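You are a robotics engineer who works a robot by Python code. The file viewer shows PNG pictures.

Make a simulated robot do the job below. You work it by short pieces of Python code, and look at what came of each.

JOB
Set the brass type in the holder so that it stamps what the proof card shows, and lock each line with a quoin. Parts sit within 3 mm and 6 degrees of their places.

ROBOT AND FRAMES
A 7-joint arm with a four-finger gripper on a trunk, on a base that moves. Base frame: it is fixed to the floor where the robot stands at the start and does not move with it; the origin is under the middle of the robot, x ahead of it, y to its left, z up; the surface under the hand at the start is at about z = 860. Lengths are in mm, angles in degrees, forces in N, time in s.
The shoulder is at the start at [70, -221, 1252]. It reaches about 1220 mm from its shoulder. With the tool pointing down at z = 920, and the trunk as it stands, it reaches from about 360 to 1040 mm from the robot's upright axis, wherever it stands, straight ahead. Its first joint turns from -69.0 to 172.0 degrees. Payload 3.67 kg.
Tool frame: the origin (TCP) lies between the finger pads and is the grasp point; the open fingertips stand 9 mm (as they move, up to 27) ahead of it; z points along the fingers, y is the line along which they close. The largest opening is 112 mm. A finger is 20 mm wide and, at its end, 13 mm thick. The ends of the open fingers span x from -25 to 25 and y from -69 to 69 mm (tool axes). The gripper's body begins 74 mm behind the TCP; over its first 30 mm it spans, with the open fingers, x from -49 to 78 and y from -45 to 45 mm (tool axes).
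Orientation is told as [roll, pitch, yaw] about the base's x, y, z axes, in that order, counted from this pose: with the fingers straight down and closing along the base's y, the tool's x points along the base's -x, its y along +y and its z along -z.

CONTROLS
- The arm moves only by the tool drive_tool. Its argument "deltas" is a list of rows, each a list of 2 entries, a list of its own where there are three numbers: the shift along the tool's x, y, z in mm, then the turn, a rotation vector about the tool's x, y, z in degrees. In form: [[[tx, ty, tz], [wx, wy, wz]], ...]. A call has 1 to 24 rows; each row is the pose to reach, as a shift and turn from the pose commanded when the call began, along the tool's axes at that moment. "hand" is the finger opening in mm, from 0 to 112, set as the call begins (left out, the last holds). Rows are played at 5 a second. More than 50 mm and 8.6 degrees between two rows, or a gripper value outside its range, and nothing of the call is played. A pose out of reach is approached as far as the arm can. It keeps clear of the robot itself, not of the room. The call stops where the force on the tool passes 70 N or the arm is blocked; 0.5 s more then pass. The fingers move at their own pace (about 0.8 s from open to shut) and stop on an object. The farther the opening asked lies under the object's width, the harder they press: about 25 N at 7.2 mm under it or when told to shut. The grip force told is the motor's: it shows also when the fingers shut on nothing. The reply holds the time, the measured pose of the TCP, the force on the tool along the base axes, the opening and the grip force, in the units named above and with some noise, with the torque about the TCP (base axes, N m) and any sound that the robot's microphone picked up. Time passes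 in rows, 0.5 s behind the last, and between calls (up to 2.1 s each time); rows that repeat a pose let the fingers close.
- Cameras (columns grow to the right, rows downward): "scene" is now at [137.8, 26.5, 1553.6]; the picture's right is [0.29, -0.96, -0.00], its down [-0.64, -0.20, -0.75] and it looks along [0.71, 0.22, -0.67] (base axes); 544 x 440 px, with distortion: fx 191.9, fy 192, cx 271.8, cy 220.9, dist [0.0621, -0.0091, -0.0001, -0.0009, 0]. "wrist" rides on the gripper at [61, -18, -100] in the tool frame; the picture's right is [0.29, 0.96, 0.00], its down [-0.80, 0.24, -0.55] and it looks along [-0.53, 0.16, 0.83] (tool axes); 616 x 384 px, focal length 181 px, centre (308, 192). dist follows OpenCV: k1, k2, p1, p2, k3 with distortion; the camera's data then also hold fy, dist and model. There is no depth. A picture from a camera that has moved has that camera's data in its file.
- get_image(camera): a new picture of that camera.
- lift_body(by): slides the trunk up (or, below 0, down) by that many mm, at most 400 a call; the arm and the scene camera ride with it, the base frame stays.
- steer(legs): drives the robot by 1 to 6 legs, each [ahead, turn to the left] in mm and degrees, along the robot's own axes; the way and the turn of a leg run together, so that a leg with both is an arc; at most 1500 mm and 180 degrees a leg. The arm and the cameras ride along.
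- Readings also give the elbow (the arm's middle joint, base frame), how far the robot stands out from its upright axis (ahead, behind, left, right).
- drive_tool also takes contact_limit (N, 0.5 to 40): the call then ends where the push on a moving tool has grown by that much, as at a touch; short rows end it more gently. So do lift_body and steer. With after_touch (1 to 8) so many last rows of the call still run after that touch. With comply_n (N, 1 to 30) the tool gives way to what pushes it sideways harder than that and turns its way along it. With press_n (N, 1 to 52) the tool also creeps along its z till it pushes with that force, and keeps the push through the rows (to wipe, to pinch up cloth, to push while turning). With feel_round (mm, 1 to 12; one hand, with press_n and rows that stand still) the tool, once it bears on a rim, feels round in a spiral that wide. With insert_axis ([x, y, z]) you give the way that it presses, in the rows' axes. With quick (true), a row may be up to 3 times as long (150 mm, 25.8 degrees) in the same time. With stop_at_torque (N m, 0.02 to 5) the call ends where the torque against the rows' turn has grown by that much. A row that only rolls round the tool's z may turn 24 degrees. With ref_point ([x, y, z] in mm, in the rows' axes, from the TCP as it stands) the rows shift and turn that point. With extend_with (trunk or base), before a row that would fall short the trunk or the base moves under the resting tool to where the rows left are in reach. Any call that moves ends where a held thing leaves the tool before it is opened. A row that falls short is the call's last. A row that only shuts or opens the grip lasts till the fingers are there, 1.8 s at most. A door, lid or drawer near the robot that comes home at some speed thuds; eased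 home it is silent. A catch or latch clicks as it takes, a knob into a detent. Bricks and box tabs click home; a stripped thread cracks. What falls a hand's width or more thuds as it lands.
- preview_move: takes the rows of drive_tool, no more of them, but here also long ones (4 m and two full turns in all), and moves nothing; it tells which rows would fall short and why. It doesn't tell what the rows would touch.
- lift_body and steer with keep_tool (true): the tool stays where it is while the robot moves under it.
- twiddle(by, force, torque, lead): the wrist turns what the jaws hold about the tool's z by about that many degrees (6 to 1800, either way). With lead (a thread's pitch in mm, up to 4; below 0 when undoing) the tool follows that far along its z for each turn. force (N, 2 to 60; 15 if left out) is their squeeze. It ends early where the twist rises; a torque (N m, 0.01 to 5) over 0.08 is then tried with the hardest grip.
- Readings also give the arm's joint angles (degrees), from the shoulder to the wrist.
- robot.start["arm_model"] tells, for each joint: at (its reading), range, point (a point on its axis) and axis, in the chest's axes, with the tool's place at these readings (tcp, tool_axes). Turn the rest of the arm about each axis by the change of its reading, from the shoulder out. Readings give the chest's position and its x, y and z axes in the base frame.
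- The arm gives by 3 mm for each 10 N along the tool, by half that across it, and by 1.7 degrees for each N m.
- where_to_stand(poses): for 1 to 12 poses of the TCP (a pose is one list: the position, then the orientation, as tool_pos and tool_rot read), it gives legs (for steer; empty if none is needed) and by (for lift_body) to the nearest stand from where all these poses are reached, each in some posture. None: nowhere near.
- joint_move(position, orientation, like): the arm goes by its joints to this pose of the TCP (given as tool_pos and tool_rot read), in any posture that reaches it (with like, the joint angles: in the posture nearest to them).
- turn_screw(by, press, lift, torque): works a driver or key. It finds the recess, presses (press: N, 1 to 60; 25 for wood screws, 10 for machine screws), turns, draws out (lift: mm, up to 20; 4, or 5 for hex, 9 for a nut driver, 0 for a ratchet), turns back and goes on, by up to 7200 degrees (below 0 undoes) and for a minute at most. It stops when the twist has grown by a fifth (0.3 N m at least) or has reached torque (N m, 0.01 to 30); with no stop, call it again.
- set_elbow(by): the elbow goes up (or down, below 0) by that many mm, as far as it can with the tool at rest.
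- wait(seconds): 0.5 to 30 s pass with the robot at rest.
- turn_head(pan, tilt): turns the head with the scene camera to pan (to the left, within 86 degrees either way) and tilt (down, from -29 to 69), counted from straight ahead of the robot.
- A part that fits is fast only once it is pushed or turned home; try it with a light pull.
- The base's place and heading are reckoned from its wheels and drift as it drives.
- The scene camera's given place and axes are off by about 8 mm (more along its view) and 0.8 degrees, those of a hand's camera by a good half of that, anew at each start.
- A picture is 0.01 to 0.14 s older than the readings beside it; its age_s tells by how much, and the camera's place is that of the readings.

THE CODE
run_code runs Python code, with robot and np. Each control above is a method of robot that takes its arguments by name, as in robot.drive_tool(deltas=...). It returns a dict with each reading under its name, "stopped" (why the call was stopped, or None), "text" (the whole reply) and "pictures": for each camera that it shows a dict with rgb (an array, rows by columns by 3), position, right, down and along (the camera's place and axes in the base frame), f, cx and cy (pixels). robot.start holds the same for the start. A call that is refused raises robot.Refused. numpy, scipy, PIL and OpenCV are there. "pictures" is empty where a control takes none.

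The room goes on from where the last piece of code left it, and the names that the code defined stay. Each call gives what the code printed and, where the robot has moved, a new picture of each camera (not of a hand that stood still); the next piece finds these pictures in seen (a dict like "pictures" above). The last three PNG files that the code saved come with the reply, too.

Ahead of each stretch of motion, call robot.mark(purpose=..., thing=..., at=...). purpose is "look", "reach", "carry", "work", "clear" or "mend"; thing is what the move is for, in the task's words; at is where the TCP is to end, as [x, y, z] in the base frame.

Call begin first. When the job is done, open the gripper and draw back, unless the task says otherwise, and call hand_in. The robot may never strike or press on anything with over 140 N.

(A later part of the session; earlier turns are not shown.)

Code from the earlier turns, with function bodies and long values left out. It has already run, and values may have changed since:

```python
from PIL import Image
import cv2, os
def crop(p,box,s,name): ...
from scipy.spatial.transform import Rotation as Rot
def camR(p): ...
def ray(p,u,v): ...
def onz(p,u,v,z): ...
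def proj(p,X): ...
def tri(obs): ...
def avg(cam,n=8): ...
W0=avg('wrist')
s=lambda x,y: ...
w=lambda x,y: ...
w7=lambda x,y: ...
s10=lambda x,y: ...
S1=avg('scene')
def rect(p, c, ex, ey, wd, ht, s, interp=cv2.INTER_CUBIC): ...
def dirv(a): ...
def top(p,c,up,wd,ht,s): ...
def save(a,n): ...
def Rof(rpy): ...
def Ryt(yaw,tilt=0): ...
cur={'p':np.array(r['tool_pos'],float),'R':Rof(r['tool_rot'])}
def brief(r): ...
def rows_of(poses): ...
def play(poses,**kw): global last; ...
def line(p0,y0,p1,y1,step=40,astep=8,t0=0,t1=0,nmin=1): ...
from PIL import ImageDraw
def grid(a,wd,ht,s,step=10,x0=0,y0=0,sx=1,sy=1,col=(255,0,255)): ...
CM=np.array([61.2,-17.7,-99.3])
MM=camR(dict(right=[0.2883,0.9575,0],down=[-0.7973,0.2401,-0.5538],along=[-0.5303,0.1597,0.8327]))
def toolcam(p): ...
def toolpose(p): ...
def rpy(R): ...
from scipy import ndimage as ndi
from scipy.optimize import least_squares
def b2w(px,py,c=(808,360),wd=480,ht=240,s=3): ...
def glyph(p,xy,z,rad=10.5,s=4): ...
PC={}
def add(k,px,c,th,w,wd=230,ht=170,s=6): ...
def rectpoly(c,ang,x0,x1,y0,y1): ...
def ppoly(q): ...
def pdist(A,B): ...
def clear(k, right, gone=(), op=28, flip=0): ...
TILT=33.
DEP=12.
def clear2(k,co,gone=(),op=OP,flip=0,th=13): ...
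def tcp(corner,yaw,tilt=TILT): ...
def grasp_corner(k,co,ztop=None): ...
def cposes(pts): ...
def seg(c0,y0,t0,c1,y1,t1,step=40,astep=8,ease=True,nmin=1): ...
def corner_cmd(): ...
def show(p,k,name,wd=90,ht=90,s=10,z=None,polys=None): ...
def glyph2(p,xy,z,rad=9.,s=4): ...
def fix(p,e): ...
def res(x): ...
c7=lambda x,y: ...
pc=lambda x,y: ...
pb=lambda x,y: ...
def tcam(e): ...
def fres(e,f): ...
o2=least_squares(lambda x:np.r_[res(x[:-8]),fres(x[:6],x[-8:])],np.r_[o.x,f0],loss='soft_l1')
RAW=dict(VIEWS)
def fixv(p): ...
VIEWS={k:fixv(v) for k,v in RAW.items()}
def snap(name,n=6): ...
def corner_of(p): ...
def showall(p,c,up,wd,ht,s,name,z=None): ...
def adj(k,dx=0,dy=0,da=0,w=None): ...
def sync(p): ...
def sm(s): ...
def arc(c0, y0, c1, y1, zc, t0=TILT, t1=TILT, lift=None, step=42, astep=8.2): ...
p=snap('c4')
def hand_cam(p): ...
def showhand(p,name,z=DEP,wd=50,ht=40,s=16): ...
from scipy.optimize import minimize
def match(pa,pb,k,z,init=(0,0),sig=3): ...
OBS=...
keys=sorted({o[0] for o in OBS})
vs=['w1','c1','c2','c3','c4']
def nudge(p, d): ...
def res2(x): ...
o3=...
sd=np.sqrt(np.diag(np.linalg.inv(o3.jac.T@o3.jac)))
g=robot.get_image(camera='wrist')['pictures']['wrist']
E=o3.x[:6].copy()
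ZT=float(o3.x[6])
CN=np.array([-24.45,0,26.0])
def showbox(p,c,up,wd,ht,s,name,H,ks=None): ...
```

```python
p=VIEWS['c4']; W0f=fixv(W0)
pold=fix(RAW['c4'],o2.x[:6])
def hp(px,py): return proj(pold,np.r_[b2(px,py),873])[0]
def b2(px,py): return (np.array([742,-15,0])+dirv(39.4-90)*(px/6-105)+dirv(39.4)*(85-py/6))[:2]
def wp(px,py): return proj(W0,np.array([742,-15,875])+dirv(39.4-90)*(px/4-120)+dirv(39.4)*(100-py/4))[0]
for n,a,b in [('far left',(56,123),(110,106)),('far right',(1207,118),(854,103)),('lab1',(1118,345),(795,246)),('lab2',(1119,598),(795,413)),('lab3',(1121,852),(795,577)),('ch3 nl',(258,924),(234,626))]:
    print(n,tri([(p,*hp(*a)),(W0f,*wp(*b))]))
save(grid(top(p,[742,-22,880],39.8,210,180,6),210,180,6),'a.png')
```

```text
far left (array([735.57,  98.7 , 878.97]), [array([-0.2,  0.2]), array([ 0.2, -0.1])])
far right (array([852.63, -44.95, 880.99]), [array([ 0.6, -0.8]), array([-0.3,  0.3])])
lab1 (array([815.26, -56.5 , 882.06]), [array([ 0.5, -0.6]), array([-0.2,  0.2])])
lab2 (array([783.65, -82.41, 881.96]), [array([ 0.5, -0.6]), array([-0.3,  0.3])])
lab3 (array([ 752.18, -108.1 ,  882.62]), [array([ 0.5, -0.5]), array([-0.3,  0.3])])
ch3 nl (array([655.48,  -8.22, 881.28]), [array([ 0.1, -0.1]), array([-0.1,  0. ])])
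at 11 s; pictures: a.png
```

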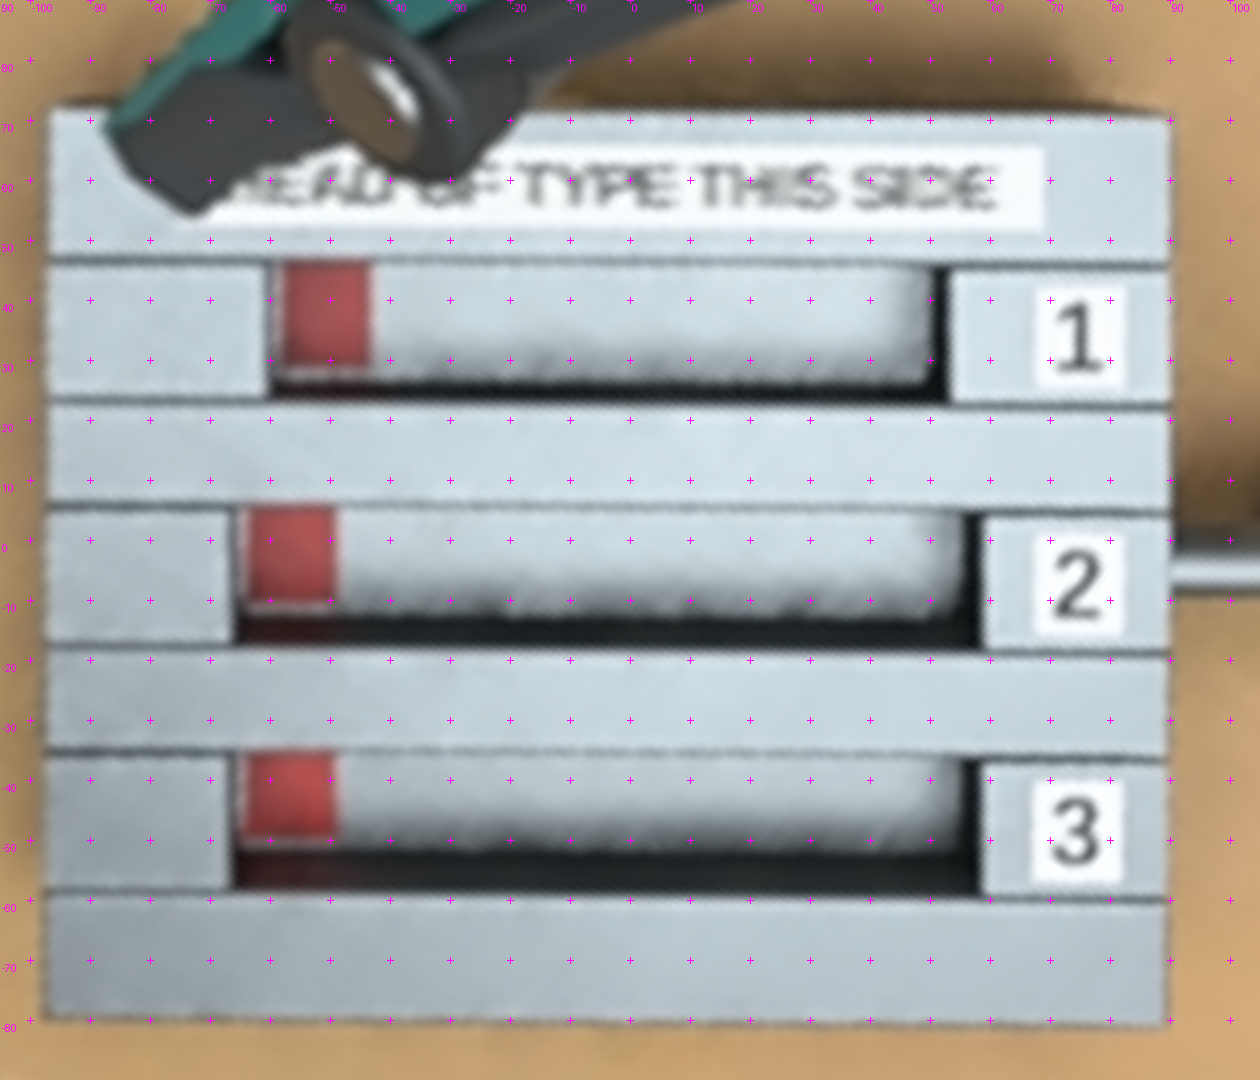

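```python
HU=39.45; ZH=881.; YH=HU-90
HO=np.array([742,-22,0])+dirv(39.8-90)*(-3.8)+dirv(39.8)*(-6.4)
def H(x,y,z): return HO+dirv(HU-90)*x+dirv(HU)*y+[0,0,z]
def toH(X): X=np.array(X)-HO; return np.array([X@dirv(HU-90),X@dirv(HU),X[2]])
def showH(p,name,x=0,y=0,wd=200,ht=160,s=6,z=None,step=10):
    save(grid(top(p,H(x,y,z or ZH),HU,wd,ht,s),wd,ht,s,step=step,x0=x,y0=y),name)
c0=corner_cmd(); y0=rpy(cur['R'])[2]; c1=H(44,41.2,900)
pts=[(np.r_[c0[:2]+(c1[:2]-c0[:2])*a,c0[2]+(c1[2]-c0[2])*b],y0+(YH-y0)*a,TILT) for a,b in[(.18,.05),(.37,.15),(.56,.3),(.74,.5),(.9,.7),(.98,.88),(1,1)]]
r=play(cposes(pts))
p=snap('c5'); cc,rr=corner_of(p); print(toH(cc),rr,toH(corner_cmd()))
showH(p,'a.png',wd=210,ht=170)
showH(p,'b.png',44,41,wd=70,ht=50,s=16,step=5)
```

```text
t 13.9 pos [791.6, -28.5, 933.1] rot [-0.3, 33.0, -50.2] F [-0.7, 0.8, -1.4] T [0.01, 0.0, 0.03] grip 21.1 24.7 stopped None j [141.9, 33.7, -25.3, 114.7, 24.8, -42.4, 26.1]
[ 46.25  40.09 898.59] [ -0.27  33.13 -50.27] [ 44.   41.2 900. ]
at 14 s; pictures: scene, wrist, a.png, b.png
```

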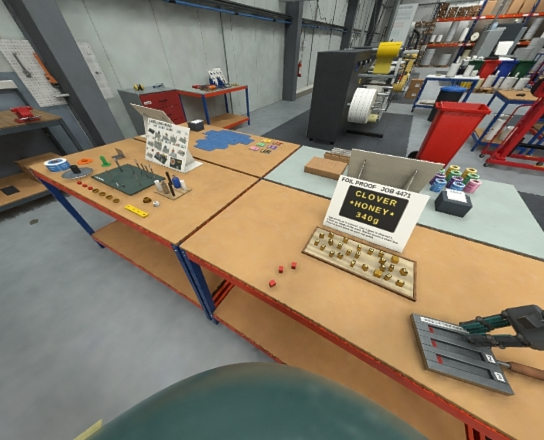

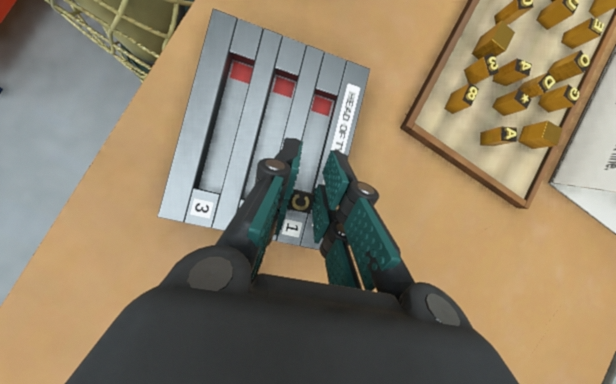

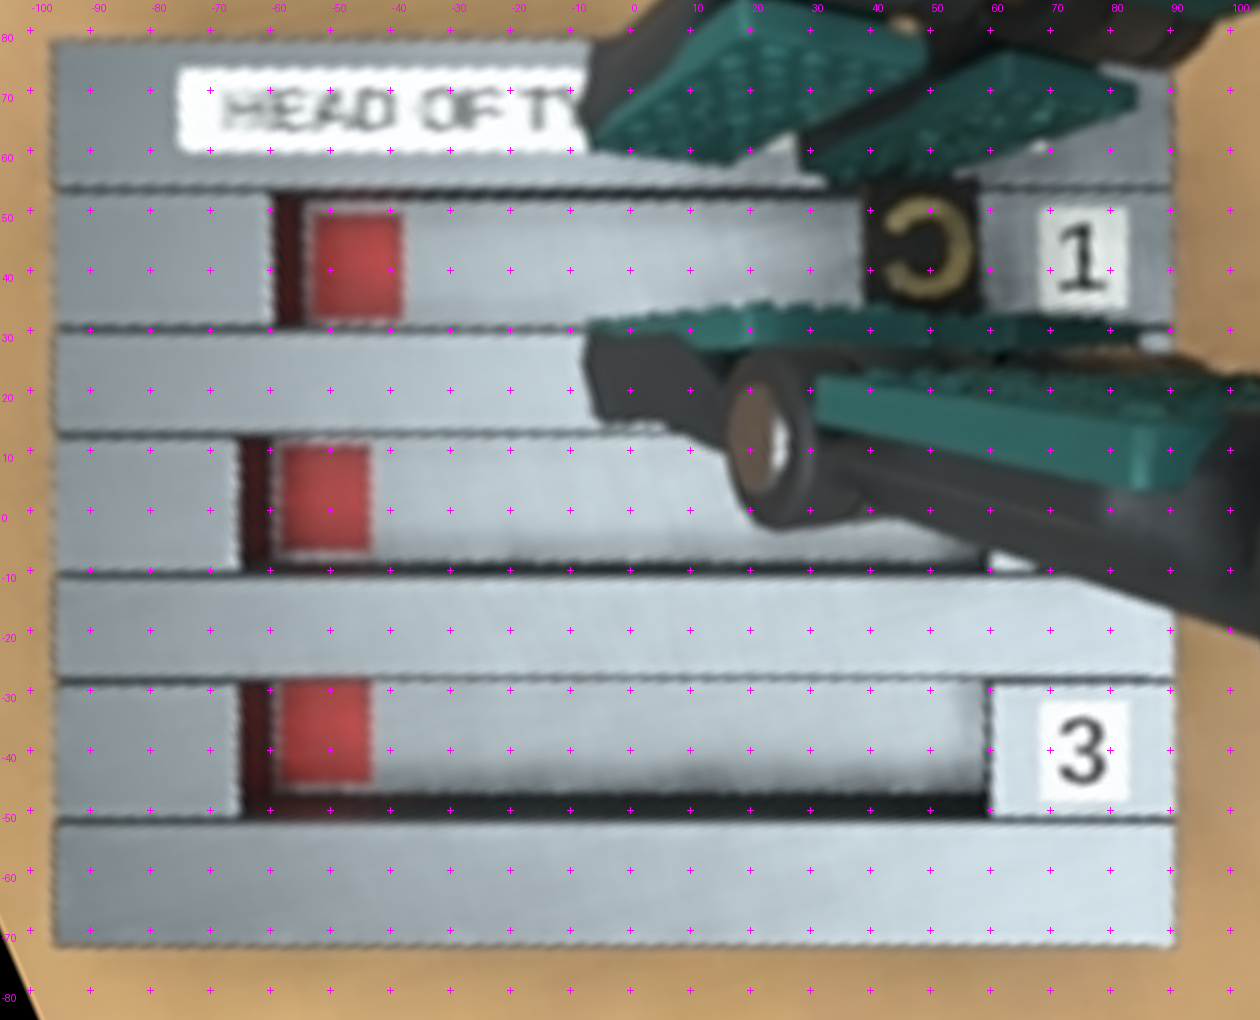

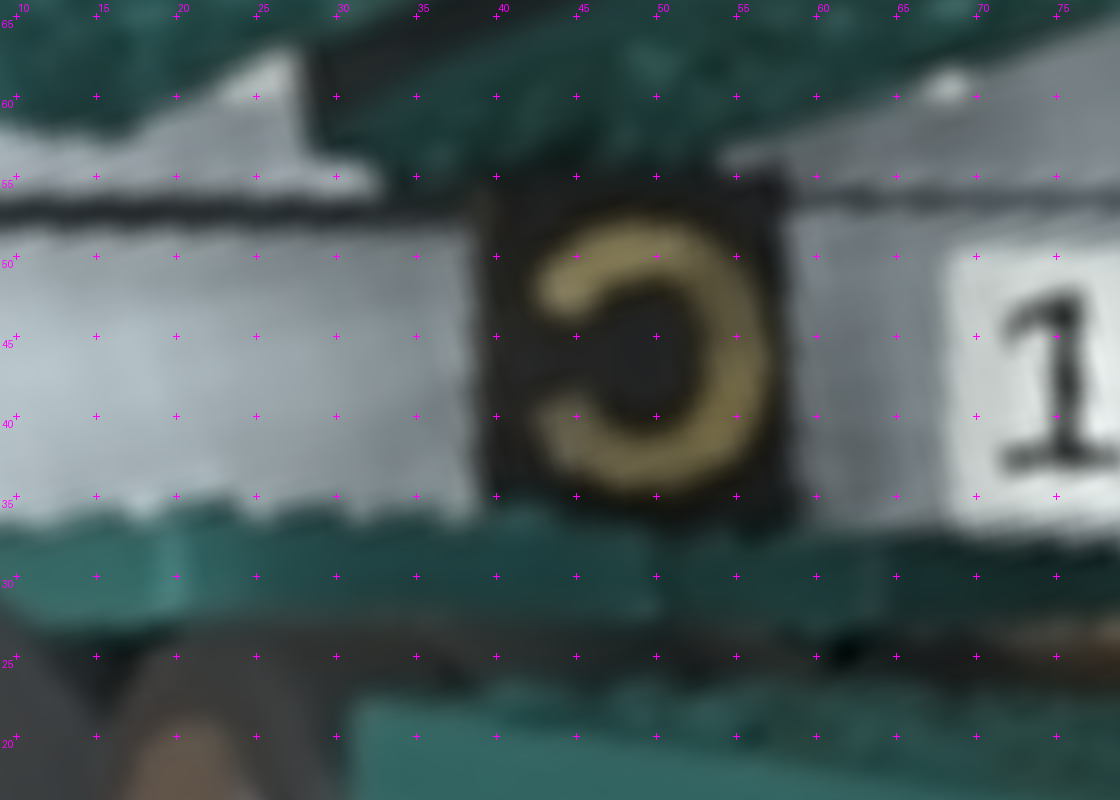

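```python
ims=[]
for v,box in [('w1',(440,50,570,145)),('c1',(486,130,616,225)),('c2',(486,210,616,305)),('c4',(486,0,616,95))]:
    im=Image.fromarray(RAW[v]['rgb'].astype(np.uint8)).crop(box).resize((130*5,95*5),Image.BICUBIC); ims.append(np.array(im))
save(np.vstack([np.hstack(ims[:2]),np.hstack(ims[2:])]),'a.png')
ims=[grid(top(VIEWS[v],[505,490,890],0+90,190,100,3.5),190,100,3.5,step=20,x0=505,y0=490) for v in ['w1','c1','c2','c4']]
save(np.vstack([np.hstack(ims[:2]),np.hstack(ims[2:])]),'b.png')
crop(S1,(262,252,306,296),20,'c.png')
```

```text
at 14 s; pictures: a.png, b.png, c.png
```

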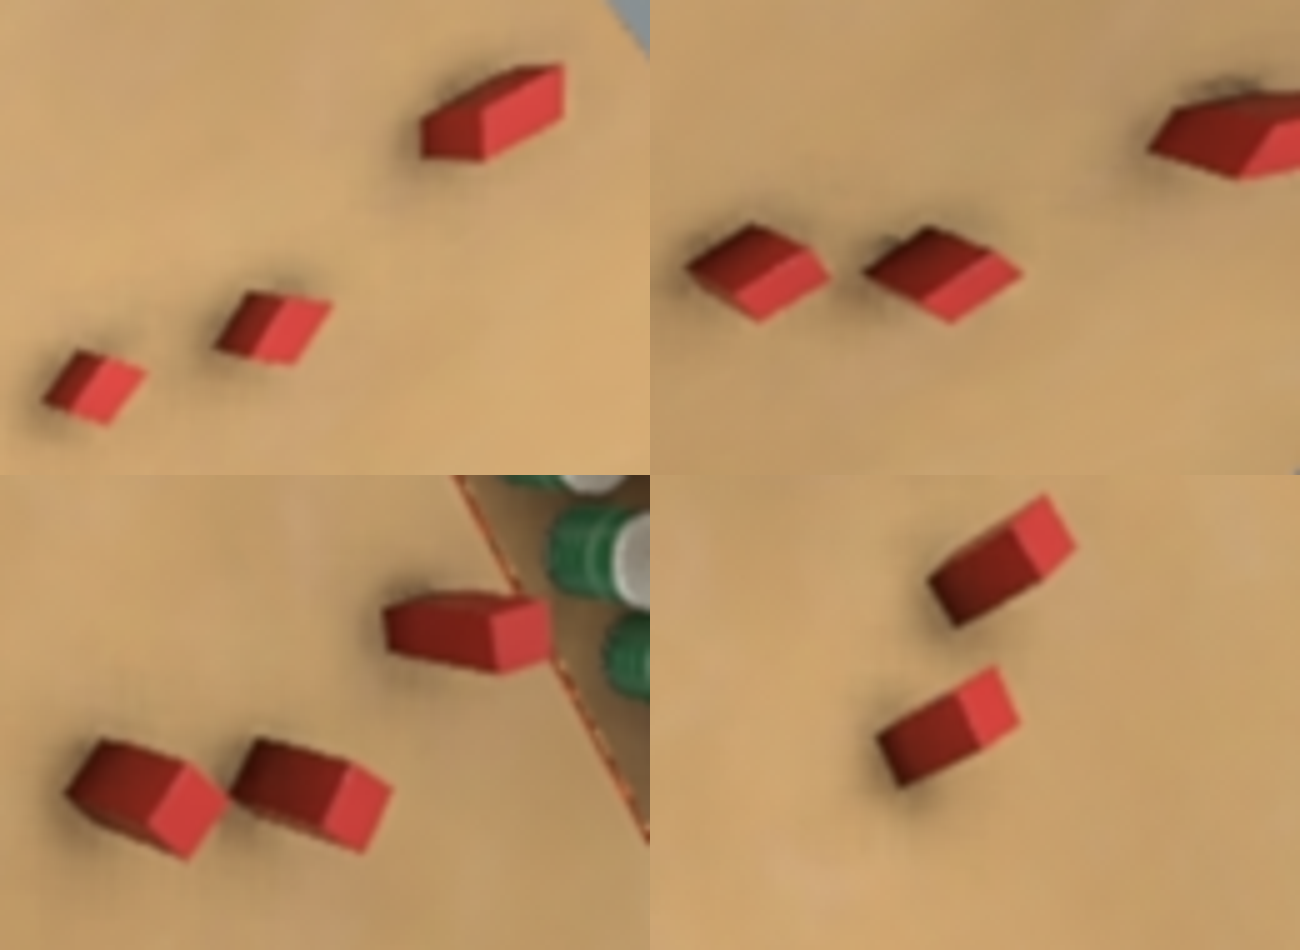

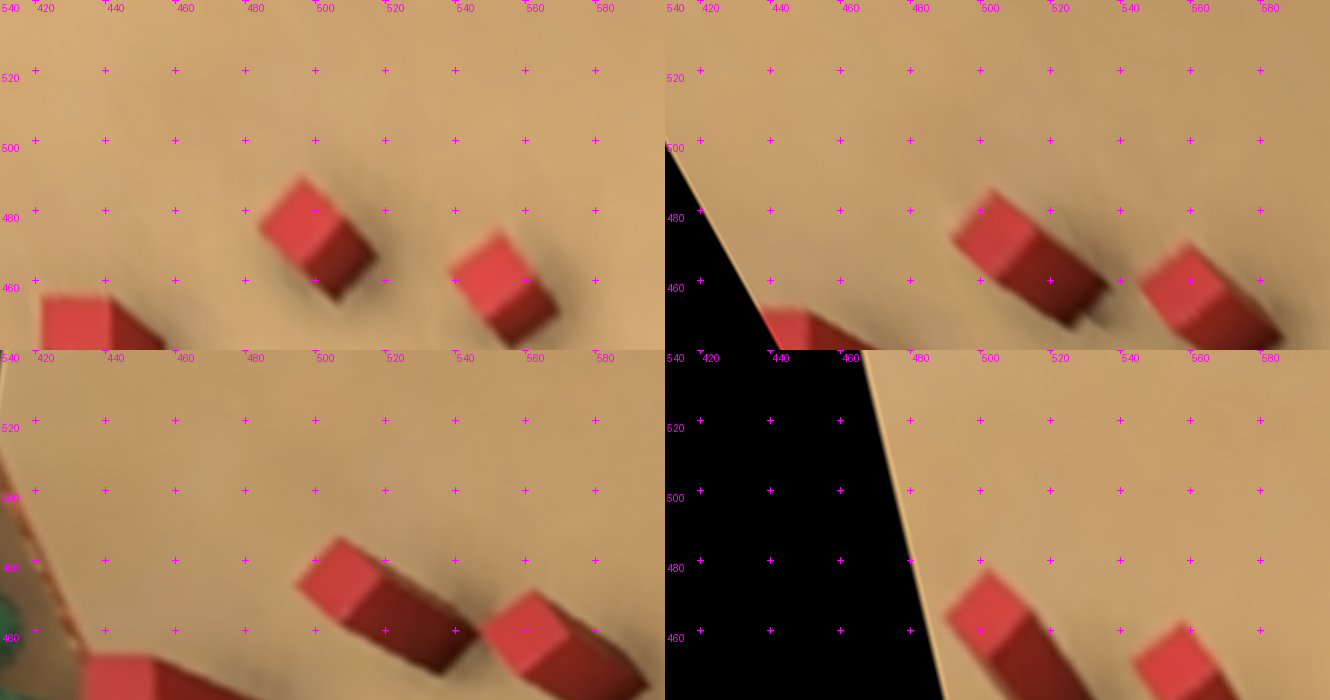

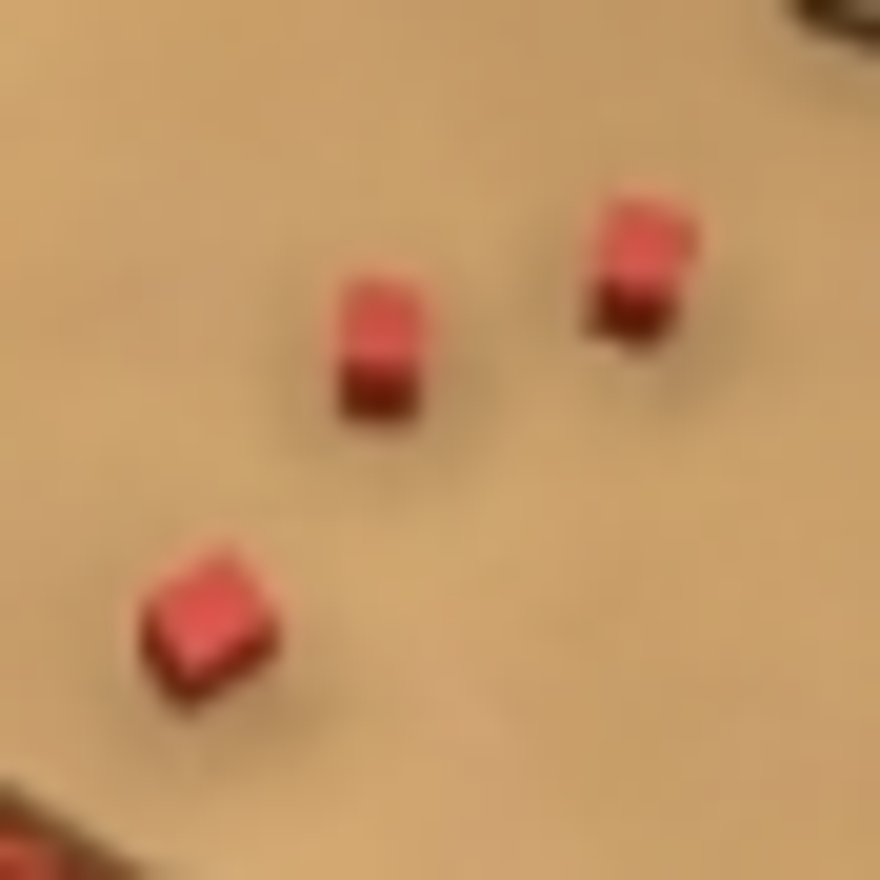

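```python
def samp(p,X):
    uv=proj(p,X.reshape(-1,3)).astype(np.float32)
    o=cv2.remap(np.asarray(p['rgb'],np.float32),uv[:,0].reshape(X.shape[:-1]),uv[:,1].reshape(X.shape[:-1]),cv2.INTER_CUBIC)
    return o,uv
def handmask():
    m=Image.new('L',(616,384),0); ImageDraw.Draw(m).polygon([(60,384),(130,285),(165,262),(185,243),(212,240),(244,175),(248,152),(272,148),(281,132),(306,133),(300,185),(312,180),(326,145),(352,148),(384,180),(410,250),(425,278),(455,285),(530,384)],fill=1); return np.array(m)>0
HM=handmask()
SM=[]  # (point, normal, kind)
for y in(52.6,29.25,11.65,-11.65,-29.25,-52.6):
    for x in list(np.arange(-88,-66,5))+[66,87]: SM.append(((x,y),(0,1),'v'))
for y in np.r_[np.arange(-70,-55,6),-41,-35,-47,-20,0,-5,5,20,41,35,47,np.arange(58,75,6)]:
    SM.append(((-93.4,y),(-1,0),'e'))
    if abs(y)>12: SM.append(((93.4,y),(1,0),'e'))
for x in np.arange(-85,86,10): SM.append(((x,-73.6),(0,-1),'e')); SM.append(((x,77.2),(0,1),'e'))
def Hn(a): return dirv(HU-90)*a[0]+dirv(HU)*a[1]
def hobs(p,rng):
    out=[]; t=np.arange(-rng,rng+.01,.2); al=np.arange(-2,2.1,1)
    for pt,nn,kind in SM:
        P0=H(*pt,ZH); N=Hn(nn); T=np.cross([0,0,1],N)
        a,uv=samp(p,P0+t[:,None,None]*N+al[None,:,None]*T)
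        if uv.min()<2 or uv[:,0].max()>613 or uv[:,1].max()>381 or HM[uv[:,1].astype(int),uv[:,0].astype(int)].any(): continue
        a=a.mean(1)
        if kind=='v':
            g=a.mean(1); i=g.argmin()
            if i<6 or i>len(t)-7 or (a[:,0]-a[:,2]).max()>15: continue
            d=ndi.gaussian_filter1d(g,2.5,order=2); i=np.argmax(d[5:-5])+5
            if min(g[0],g[-1])-g.min()<12: continue
        else:
            g=(a[:,0]-a[:,2])
            if g[0]>5 or g[-1]-g[0]<25: continue
            d=np.abs(ndi.gaussian_filter1d(a[:,2],2.5,order=1)); i=np.argmax(d[3:-3])+3
        den=d[i-1]-2*d[i]+d[i+1]
        off=t[i]+.2*np.clip(.5*(d[i-1]-d[i+1])/den,-1,1) if den<0 else t[i]
        out.append((pt,nn,kind,proj(p,P0+off*N)[0]))
    return out
def onzs(p,uv,z):
    d=np.c_[(uv[:,0]-p['cx'])/p['f'],(uv[:,1]-p['cy'])/p['f'],np.ones(len(uv))]@camR(p); return p['position']+d*((z-p['position'][2])/d[:,2])[:,None]
def locate(p,init=(0,0,0),verbose=True):
    d=np.r_[init,0,0,0.]
    for rng in(5,3,2.6):
        ob=hobs(nudge(p,d),rng); UV=np.array([o[3] for o in ob]); P0=np.array([H(*o[0],ZH) for o in ob]); N=np.array([Hn(o[1]) for o in ob]); W=np.array([.12 if o[2]=='v' else .2 for o in ob])
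        f=lambda d:np.r_[((onzs(nudge(p,d),UV,ZH)-P0)*N).sum(1)/W,d[:3]/2.5,d[3:]/.15]
        o=least_squares(f,d,loss='soft_l1'); d=o.x
    q=nudge(p,d); q['res']=[(b[0],b[2],round(float(e),2)) for b,e in zip(ob,o.fun[:-6]*W)]
    if verbose: print('located: n',len(ob),'rms %.2f'%np.std(o.fun[:-6]*W),'shift',d[:3],'turn',d[3:],'corner',toH(corner_of(q)[0]),'rpy',corner_of(q)[1]-[0,TILT,YH])
    return q
HO=HO+Hn((-2.8,1.0))
q5=locate(VIEWS['c5']); q4=locate(VIEWS['c4'],Hn((-2.8,1)))
for q in(q5,q4):
    from collections import defaultdict
    D=defaultdict(list)
    for pt,kd,e in q['res']: D[(kd,pt[1] if kd=='v' or abs(pt[1]) in(73.6,77.2) else pt[0])].append(e)
    print({k:(round(float(np.mean(v)),2),len(v)) for k,v in D.items()})
showH(q5,'a.png',-50,20,wd=70,ht=80,s=12,z=871,step=5)
ey=dirv(24.3)*np.sin(np.radians(29))+np.array([0,0,np.cos(np.radians(29))])
a=rect(W0f,np.array([917,430,858])+ey*155,dirv(24.3-90),ey,300,170,4); b=rect(VIEWS['w1'],np.array([917,430,858])+ey*120,dirv(24.3-90),ey,300,100,4)
save(np.vstack([a,b]),'b.png')
```

```text
located: n 83 rms 0.18 shift [-0.03  1.14  0.59] turn [-0.38  0.07  0.07] corner [ 48.3   39.62 899.2 ] rpy [-0.62 -0.11  0.16]
located: n 95 rms 0.26 shift [-0.52  2.87  0.55] turn [-0.04  0.19 -0.04] corner [-37.14 123.67 950.48] rpy [-0.46  0.48 40.9 ]
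{('v', 52.6): (0.0, 5), ('v', 29.25): (0.11, 5), ('v', 11.65): (0.03, 5), ('v', -11.65): (-0.03, 5), ('v', -29.25): (-0.09, 7), ('v', -52.6): (-0.17, 7), ('e', -93.4): (-0.03, 17), ('e', 93.4): (-0.08, 6), ('e', -73.6): (-0.18, 18), ('e', 77.2): (0.03, 8)}
{('v', 52.6): (0.04, 5), ('v', 29.25): (0.04, 7), ('v', 11.65): (-0.02, 7), ('v', -11.65): (-0.07, 7), ('v', -29.25): (-0.2, 7), ('v', -52.6): (-0.13, 7), ('e', -93.4): (-0.17, 16), ('e', 93.4): (-0.14, 14), ('e', -73.6): (-0.17, 18), ('e', 77.2): (0.57, 7)}
at 14 s; pictures: a.png, b.png
```

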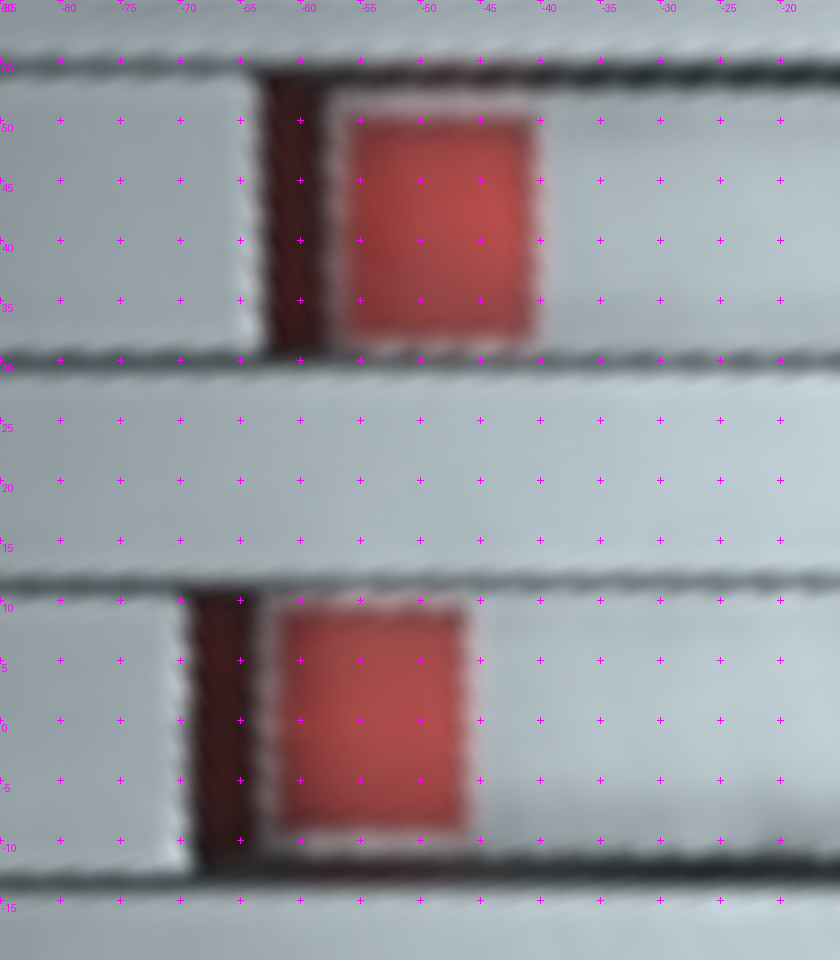

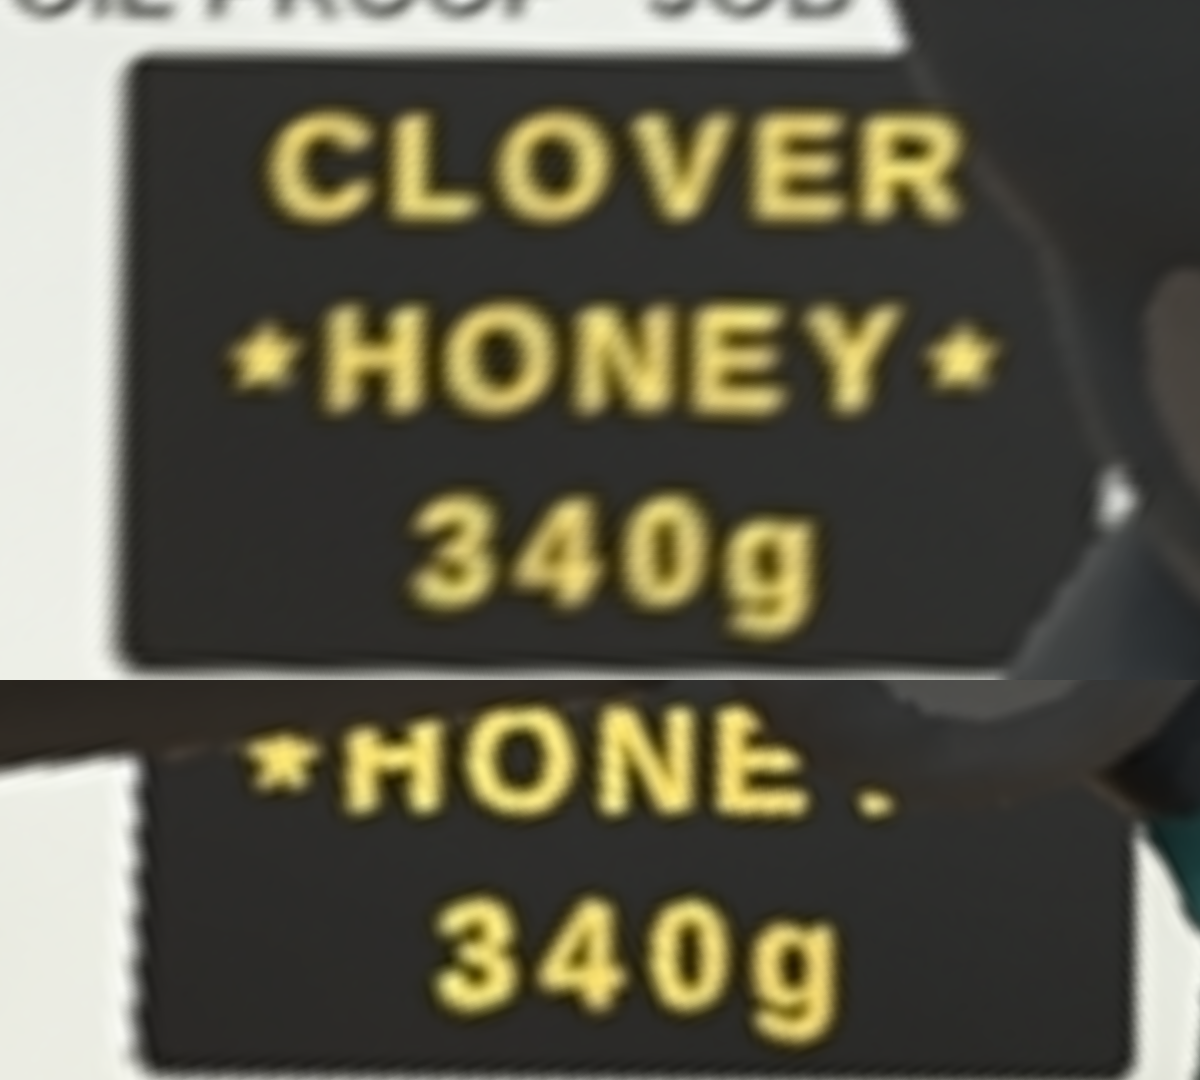

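```python
SLOT={'C':(48.4,1),'L':(33.5,1),'O1':(17.7,1),'V':(0.6,1),'E2':(-15.2,1),'R':(-30.8,1),
 'S1':(55.5,2),'H':(40.6,2),'O2':(24.0,2),'N':(7.2,2),'E1':(-8.2,2),'Y':(-23.4,2),'S2':(-38.0,2),
 'B2':(49.7,3),'3':(30.0,3),'4':(15.9,3),'0':(1.85,3),'g':(-12.3,3),'B1':(-32.1,3)}
CY={1:40.95,2:0.,3:-40.95}
showhand(p,'b.png',z=13)
def rel(q,targets,yaw=None,tilt=TILT):
    # poses to command so that the corner, seen at its place in the located view q, goes to the targets
    off=corner_cmd()-corner_of(q)[0]; yw=rpy(cur['R'])[2] if yaw is None else yaw
    return cposes([(np.array(t)+off,yw,tilt) for t in targets])
r=play(rel(q5,[H(45.6,41.1,893),H(45.6,41.1,888),H(45.6,41.1,885)]),contact_limit=4)
p=snap('c6'); q=locate(p); print(toH(corner_of(p)[0]),toH(corner_cmd()))
showH(q,'a.png',44,41,wd=70,ht=50,s=16,step=5,z=897)
```

```text
t 15.3 pos [790.2, -22.2, 922.6] rot [-0.3, 33.0, -50.2] F [0.1, 0.1, 0.0] T [-0.04, 0.02, 0.04] grip 21.1 24.7 stopped stopped in row 3: the force on the tool changed by as much as was asked; the commanded pose now lies on the row's line, as far along as the tool got j [140.6, 34.3, -24.3, 114.5, 25.0, -41.4, 25.9]
    ["stopped in row 3: the force on the tool changed by as much as was asked; the commanded pose now lies on the row's line, as far along as the tool got"]
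located: n 80 rms 0.17 shift [0.38 0.86 0.37] turn [-0.41 -0.06  0.03] corner [ 44.39  41.42 887.38] rpy [-0.61 -0.14  0.19]
[ 44.61  40.71 886.97] [ 43.69  42.42 887.48]
at 15 s; pictures: scene, wrist, b.png, a.png
```

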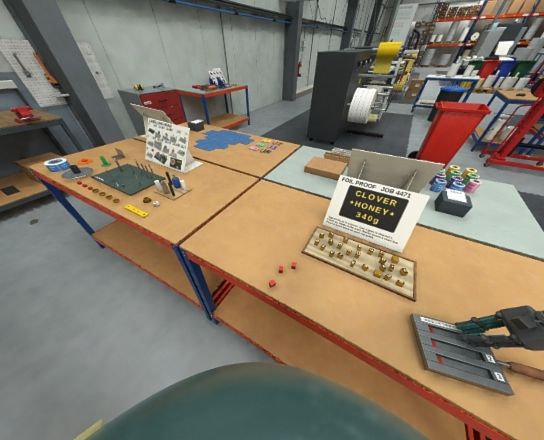

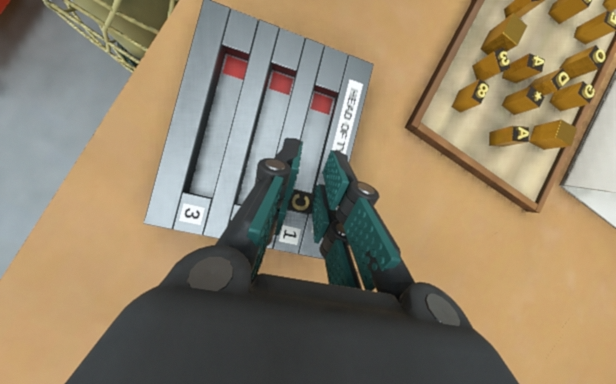

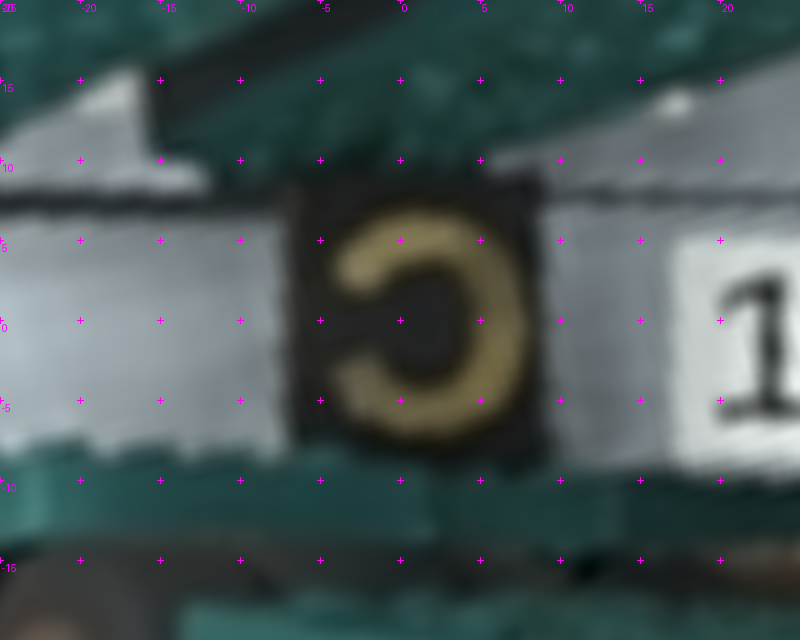

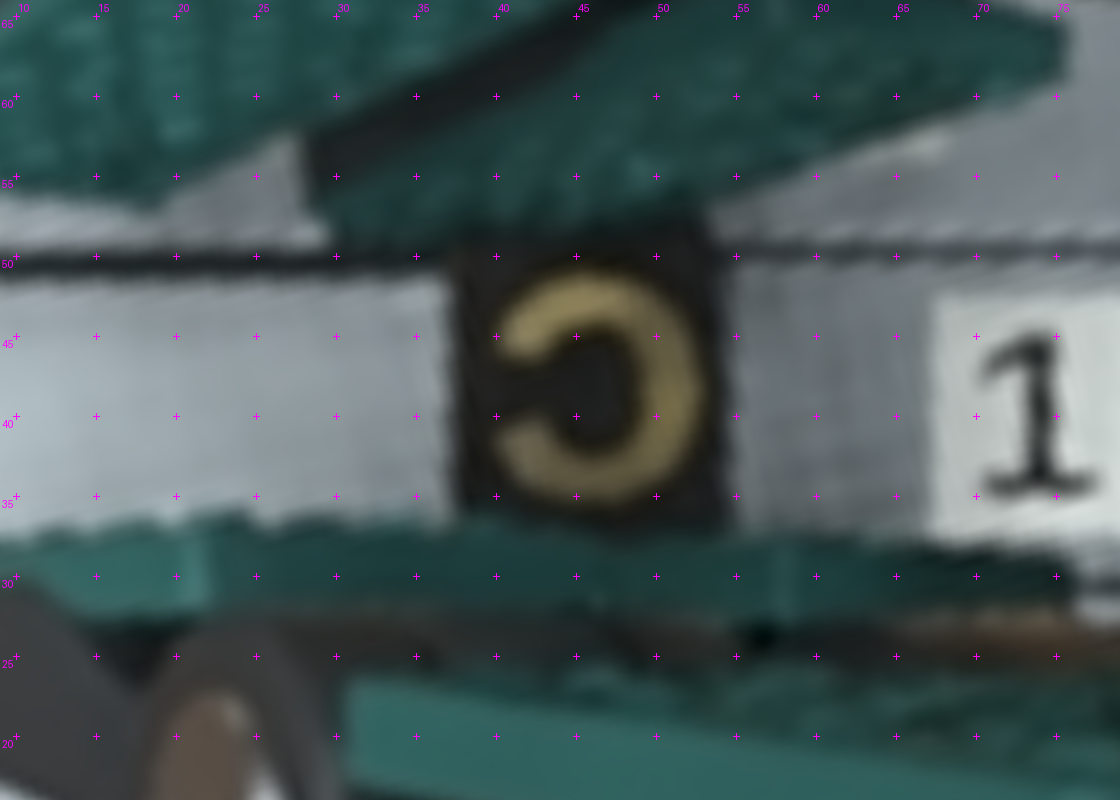

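```python
r=play(rel(q,[H(44.6,40.6,887.6),H(44.6,40.6,886),H(44.6,40.6,884.5),H(44.6,40.6,883)]),contact_limit=4)
p=snap('c7'); q=locate(p); print(toH(corner_of(p)[0]),toH(corner_cmd()))
showH(q,'a.png',44,41,wd=70,ht=50,s=16,step=5,z=897)
showhand(p,'b.png',z=13)
```

```text
t 16.4 pos [789.9, -24.6, 921.5] rot [0.2, 33.4, -50.6] F [-0.2, -0.1, 1.7] T [0.0, 0.08, -0.02] grip 21.1 24.2 stopped stopped in row 3: the force on the tool changed by as much as was asked; the commanded pose now lies on the row's line, as far along as the tool got j [140.9, 34.8, -24.4, 114.7, 25.3, -40.9, 25.6]
    ["stopped in row 3: the force on the tool changed by as much as was asked; the commanded pose now lies on the row's line, as far along as the tool got"]
located: n 80 rms 0.16 shift [0.63 0.95 0.82] turn [-0.4   0.03  0.14] corner [ 44.14  40.84 887.58] rpy [-0.06  0.03 -0.01]
[ 44.3   39.9  886.72] [ 45.1   40.84 886.33]
at 16 s; pictures: scene, wrist, a.png, b.png
```

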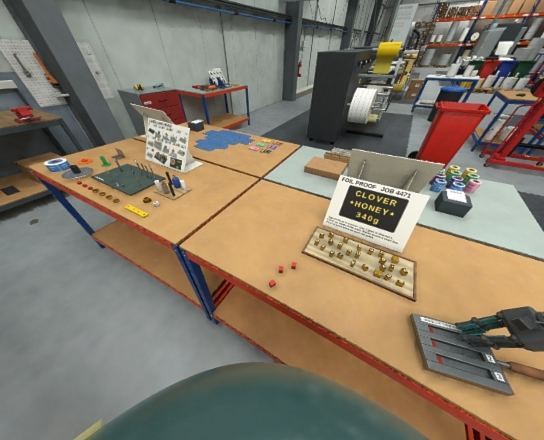

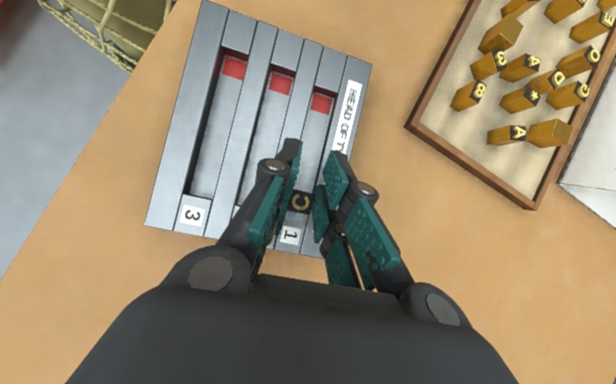

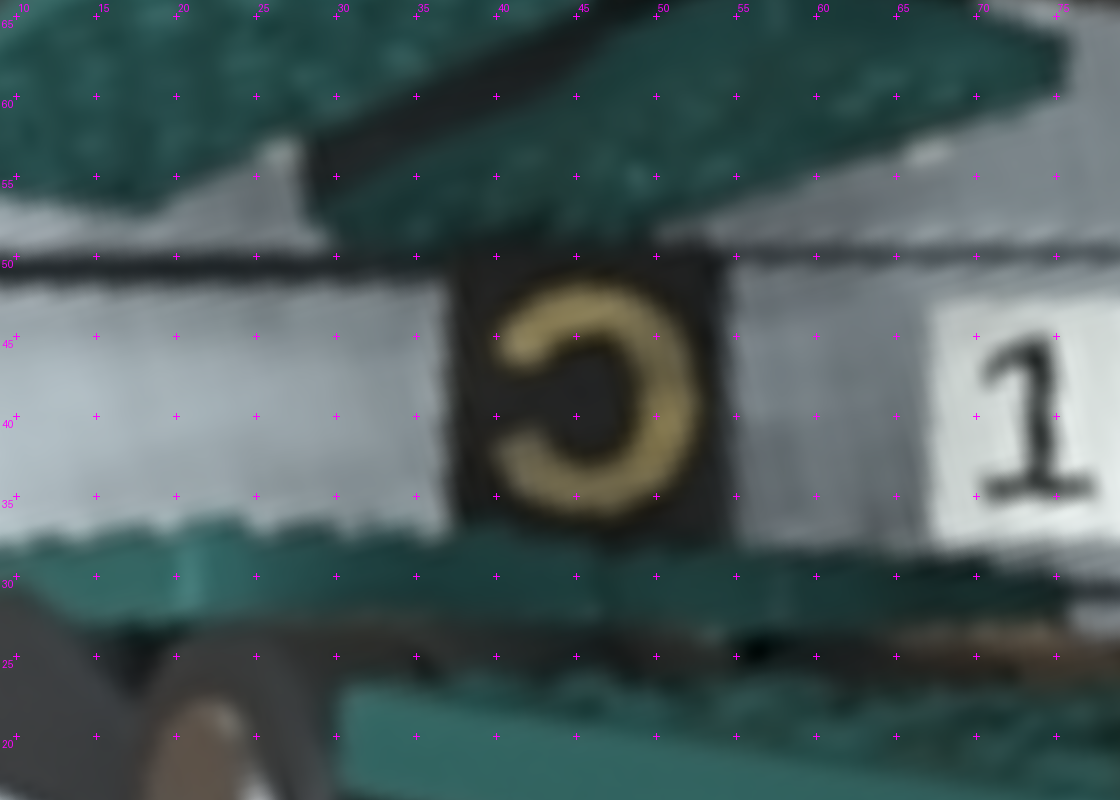

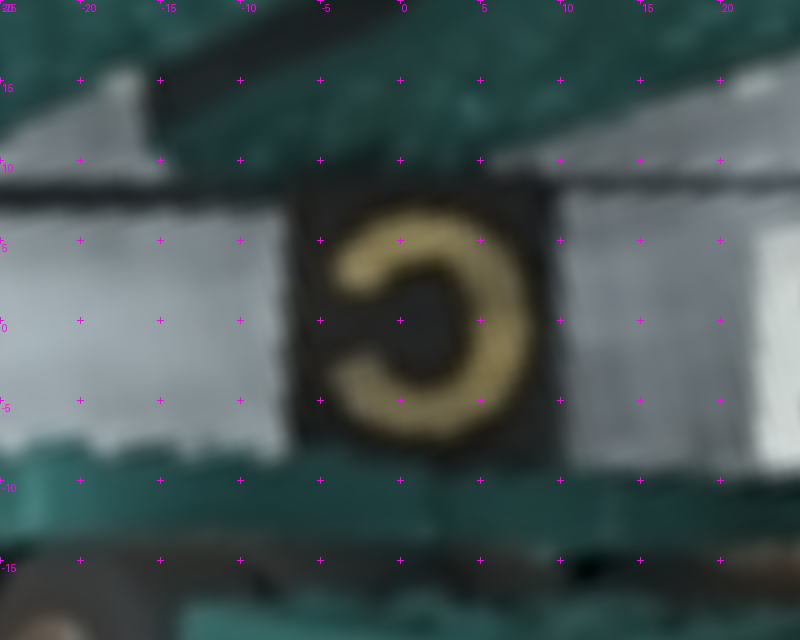

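```python
OB2=[o for o in OBS]
for v in ['c5','c6','c7']:
    txt=v
    for k in ['3','4','S1','A','D','G','8','O1','0','U','E1']:
        c=np.r_[PC[k]['xy'],ZT]; uv=proj(VIEWS[v],c)[0]
        if not(5<uv[0]<610 and 5<uv[1]<380): continue
        ref='c1' if k not in('8','O1') else('c3' if k=='8' else 'c4')
        d,sc=match(VIEWS[ref],VIEWS[v],k,ZT,init=(-2,0))
        txt+=f'  {k} {d.round(1)} {sc:.2f}'
        if sc>.88:
            u0=[o[2] for o in OBS if o[0]==k and o[1]==ref][0]; d0=onz(VIEWS[ref],*u0,ZT)-c
            OB2.append((k,v,proj(VIEWS[v],c+np.r_[d,0]+d0)[0]))
    print(txt)
vs2=vs+['c5','c6','c7']
HOB={v:hobs(q_,2.6) for v,q_ in [('c4',q4),('c5',q5),('c6',locate(VIEWS['c6'])),('c7',q)]}
def res3(x,sp=1.2):
    e=x[:6]; V={}; n=20+6*len(vs2)
    for i,v in enumerate(vs2):
        q=fix(RAW[v],e); q['tp'],q['tR']=toolpose(RAW[v]); V[v]=nudge(q,x[20+6*i:26+6*i])
    out=[]
    for k,v,uv in OB2:
        i=keys.index(k); out+=list((proj(V[v],[x[n+2*i],x[n+1+2*i],x[6]])[0]-uv)/.25)
    hx,hy,hz,ha,hs=x[15:20]; ex=dirv(HU+ha-90);ey=dirv(HU+ha)
    for v,ob in HOB.items():
        UV=np.array([o[3] for o in ob]); pt=np.array([o[0] for o in ob]); nn=np.array([o[1] for o in ob]); X=onzs(V[v],UV,hz)-HO-[hx,hy,0]
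        out+=list(((np.c_[X@ex,X@ey]-pt*hs)*nn).sum(1)/.5)
    return np.r_[out,e[:3]/2.5,e[3:]/.3,fres(e,x[7:15]),(x[20:n].reshape(-1,6)/[sp,sp,sp,.2,.2,.2]).ravel()]
o4=least_squares(res3,np.r_[o3.x[:15],0,0,881,0,1,np.zeros(6*len(vs2)),o3.x[45:]],loss='soft_l1',max_nfev=40)
sd=np.sqrt(np.diag(np.linalg.inv(o4.jac.T@o4.jac)))
np.set_printoptions(precision=3); print(o4.x[:20],sd[:20],o4.fun.std()); np.set_printoptions(precision=2); print(o4.x[20:68].reshape(-1,6))
S2=avg('scene',12); crop(S2,(430,300,510,360),14,'a.png')
```

```text
c5  3 [-1.6  0.7] 0.81  4 [-2.   0.5] 0.73  S1 [-1.7  0.6] 0.92  A [-1.5  0.8] 0.89  D [-1.6  0.9] 0.98  G [-1.6  1. ] 0.88  8 [-1.7  0.6] 0.54  O1 [-1.2  1. ] 0.55  E1 [-1.8  1.3] 0.87
c6  3 [-2.4  1.1] 0.84  4 [-2.9  0.9] 0.72  S1 [-2.6  0.9] 0.93  A [-2.3  1.3] 0.91  D [-2.5  1.2] 0.98  G [-2.7  1.3] 0.87  8 [-2.3  1.1] 0.55  O1 [-2.   1.3] 0.67
c7  3 [-2.2  0.1] 0.79  4 [-2.7 -0.1] 0.73  S1 [-2.4 -0. ] 0.93  A [-2.4  0.1] 0.91  D [-2.3  0. ] 0.98  G [-2.5 -0. ] 0.82  8 [-2.2  0.3] 0.56  O1 [-1.8 -0. ] 0.74  E1 [-2.7 -0. ] 0.89
located: n 80 rms 0.17 shift [0.38 0.86 0.37] turn [-0.41 -0.06  0.03] corner [ 44.39  41.42 887.38] rpy [-0.61 -0.14  0.19]
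[  3.348  -0.72   -1.009   0.083   0.152   0.255 890.873  24.49    5.581  26.106   8.206  43.848   1.337   1.639   1.256   1.017  -0.482 884.316
  -0.098   0.98 ] [0.456 0.274 1.33  0.107 0.113 0.125 1.15  0.243 0.253 1.462 1.316 0.515 0.345 0.349 0.235 0.801 0.833 1.311 0.151 0.006] 0.487264290560882
[[-0.88  0.56 -0.1  -0.01  0.06  0.04]
 [-0.92 -0.11 -0.53  0.11  0.12  0.04]
 [-1.95 -0.57  0.1  -0.03  0.04 -0.01]
 [ 0.1   0.26  0.53  0.01 -0.01 -0.01]
 [ 0.84  0.3  -1.18 -0.06  0.02 -0.25]
 [ 0.28  0.05  0.16 -0.03  0.09 -0.08]
 [ 0.76 -0.33  0.12 -0.03  0.02 -0.14]
 [ 0.97 -0.17  0.66 -0.04  0.05 -0.04]]
at 16 s; pictures: a.png
```

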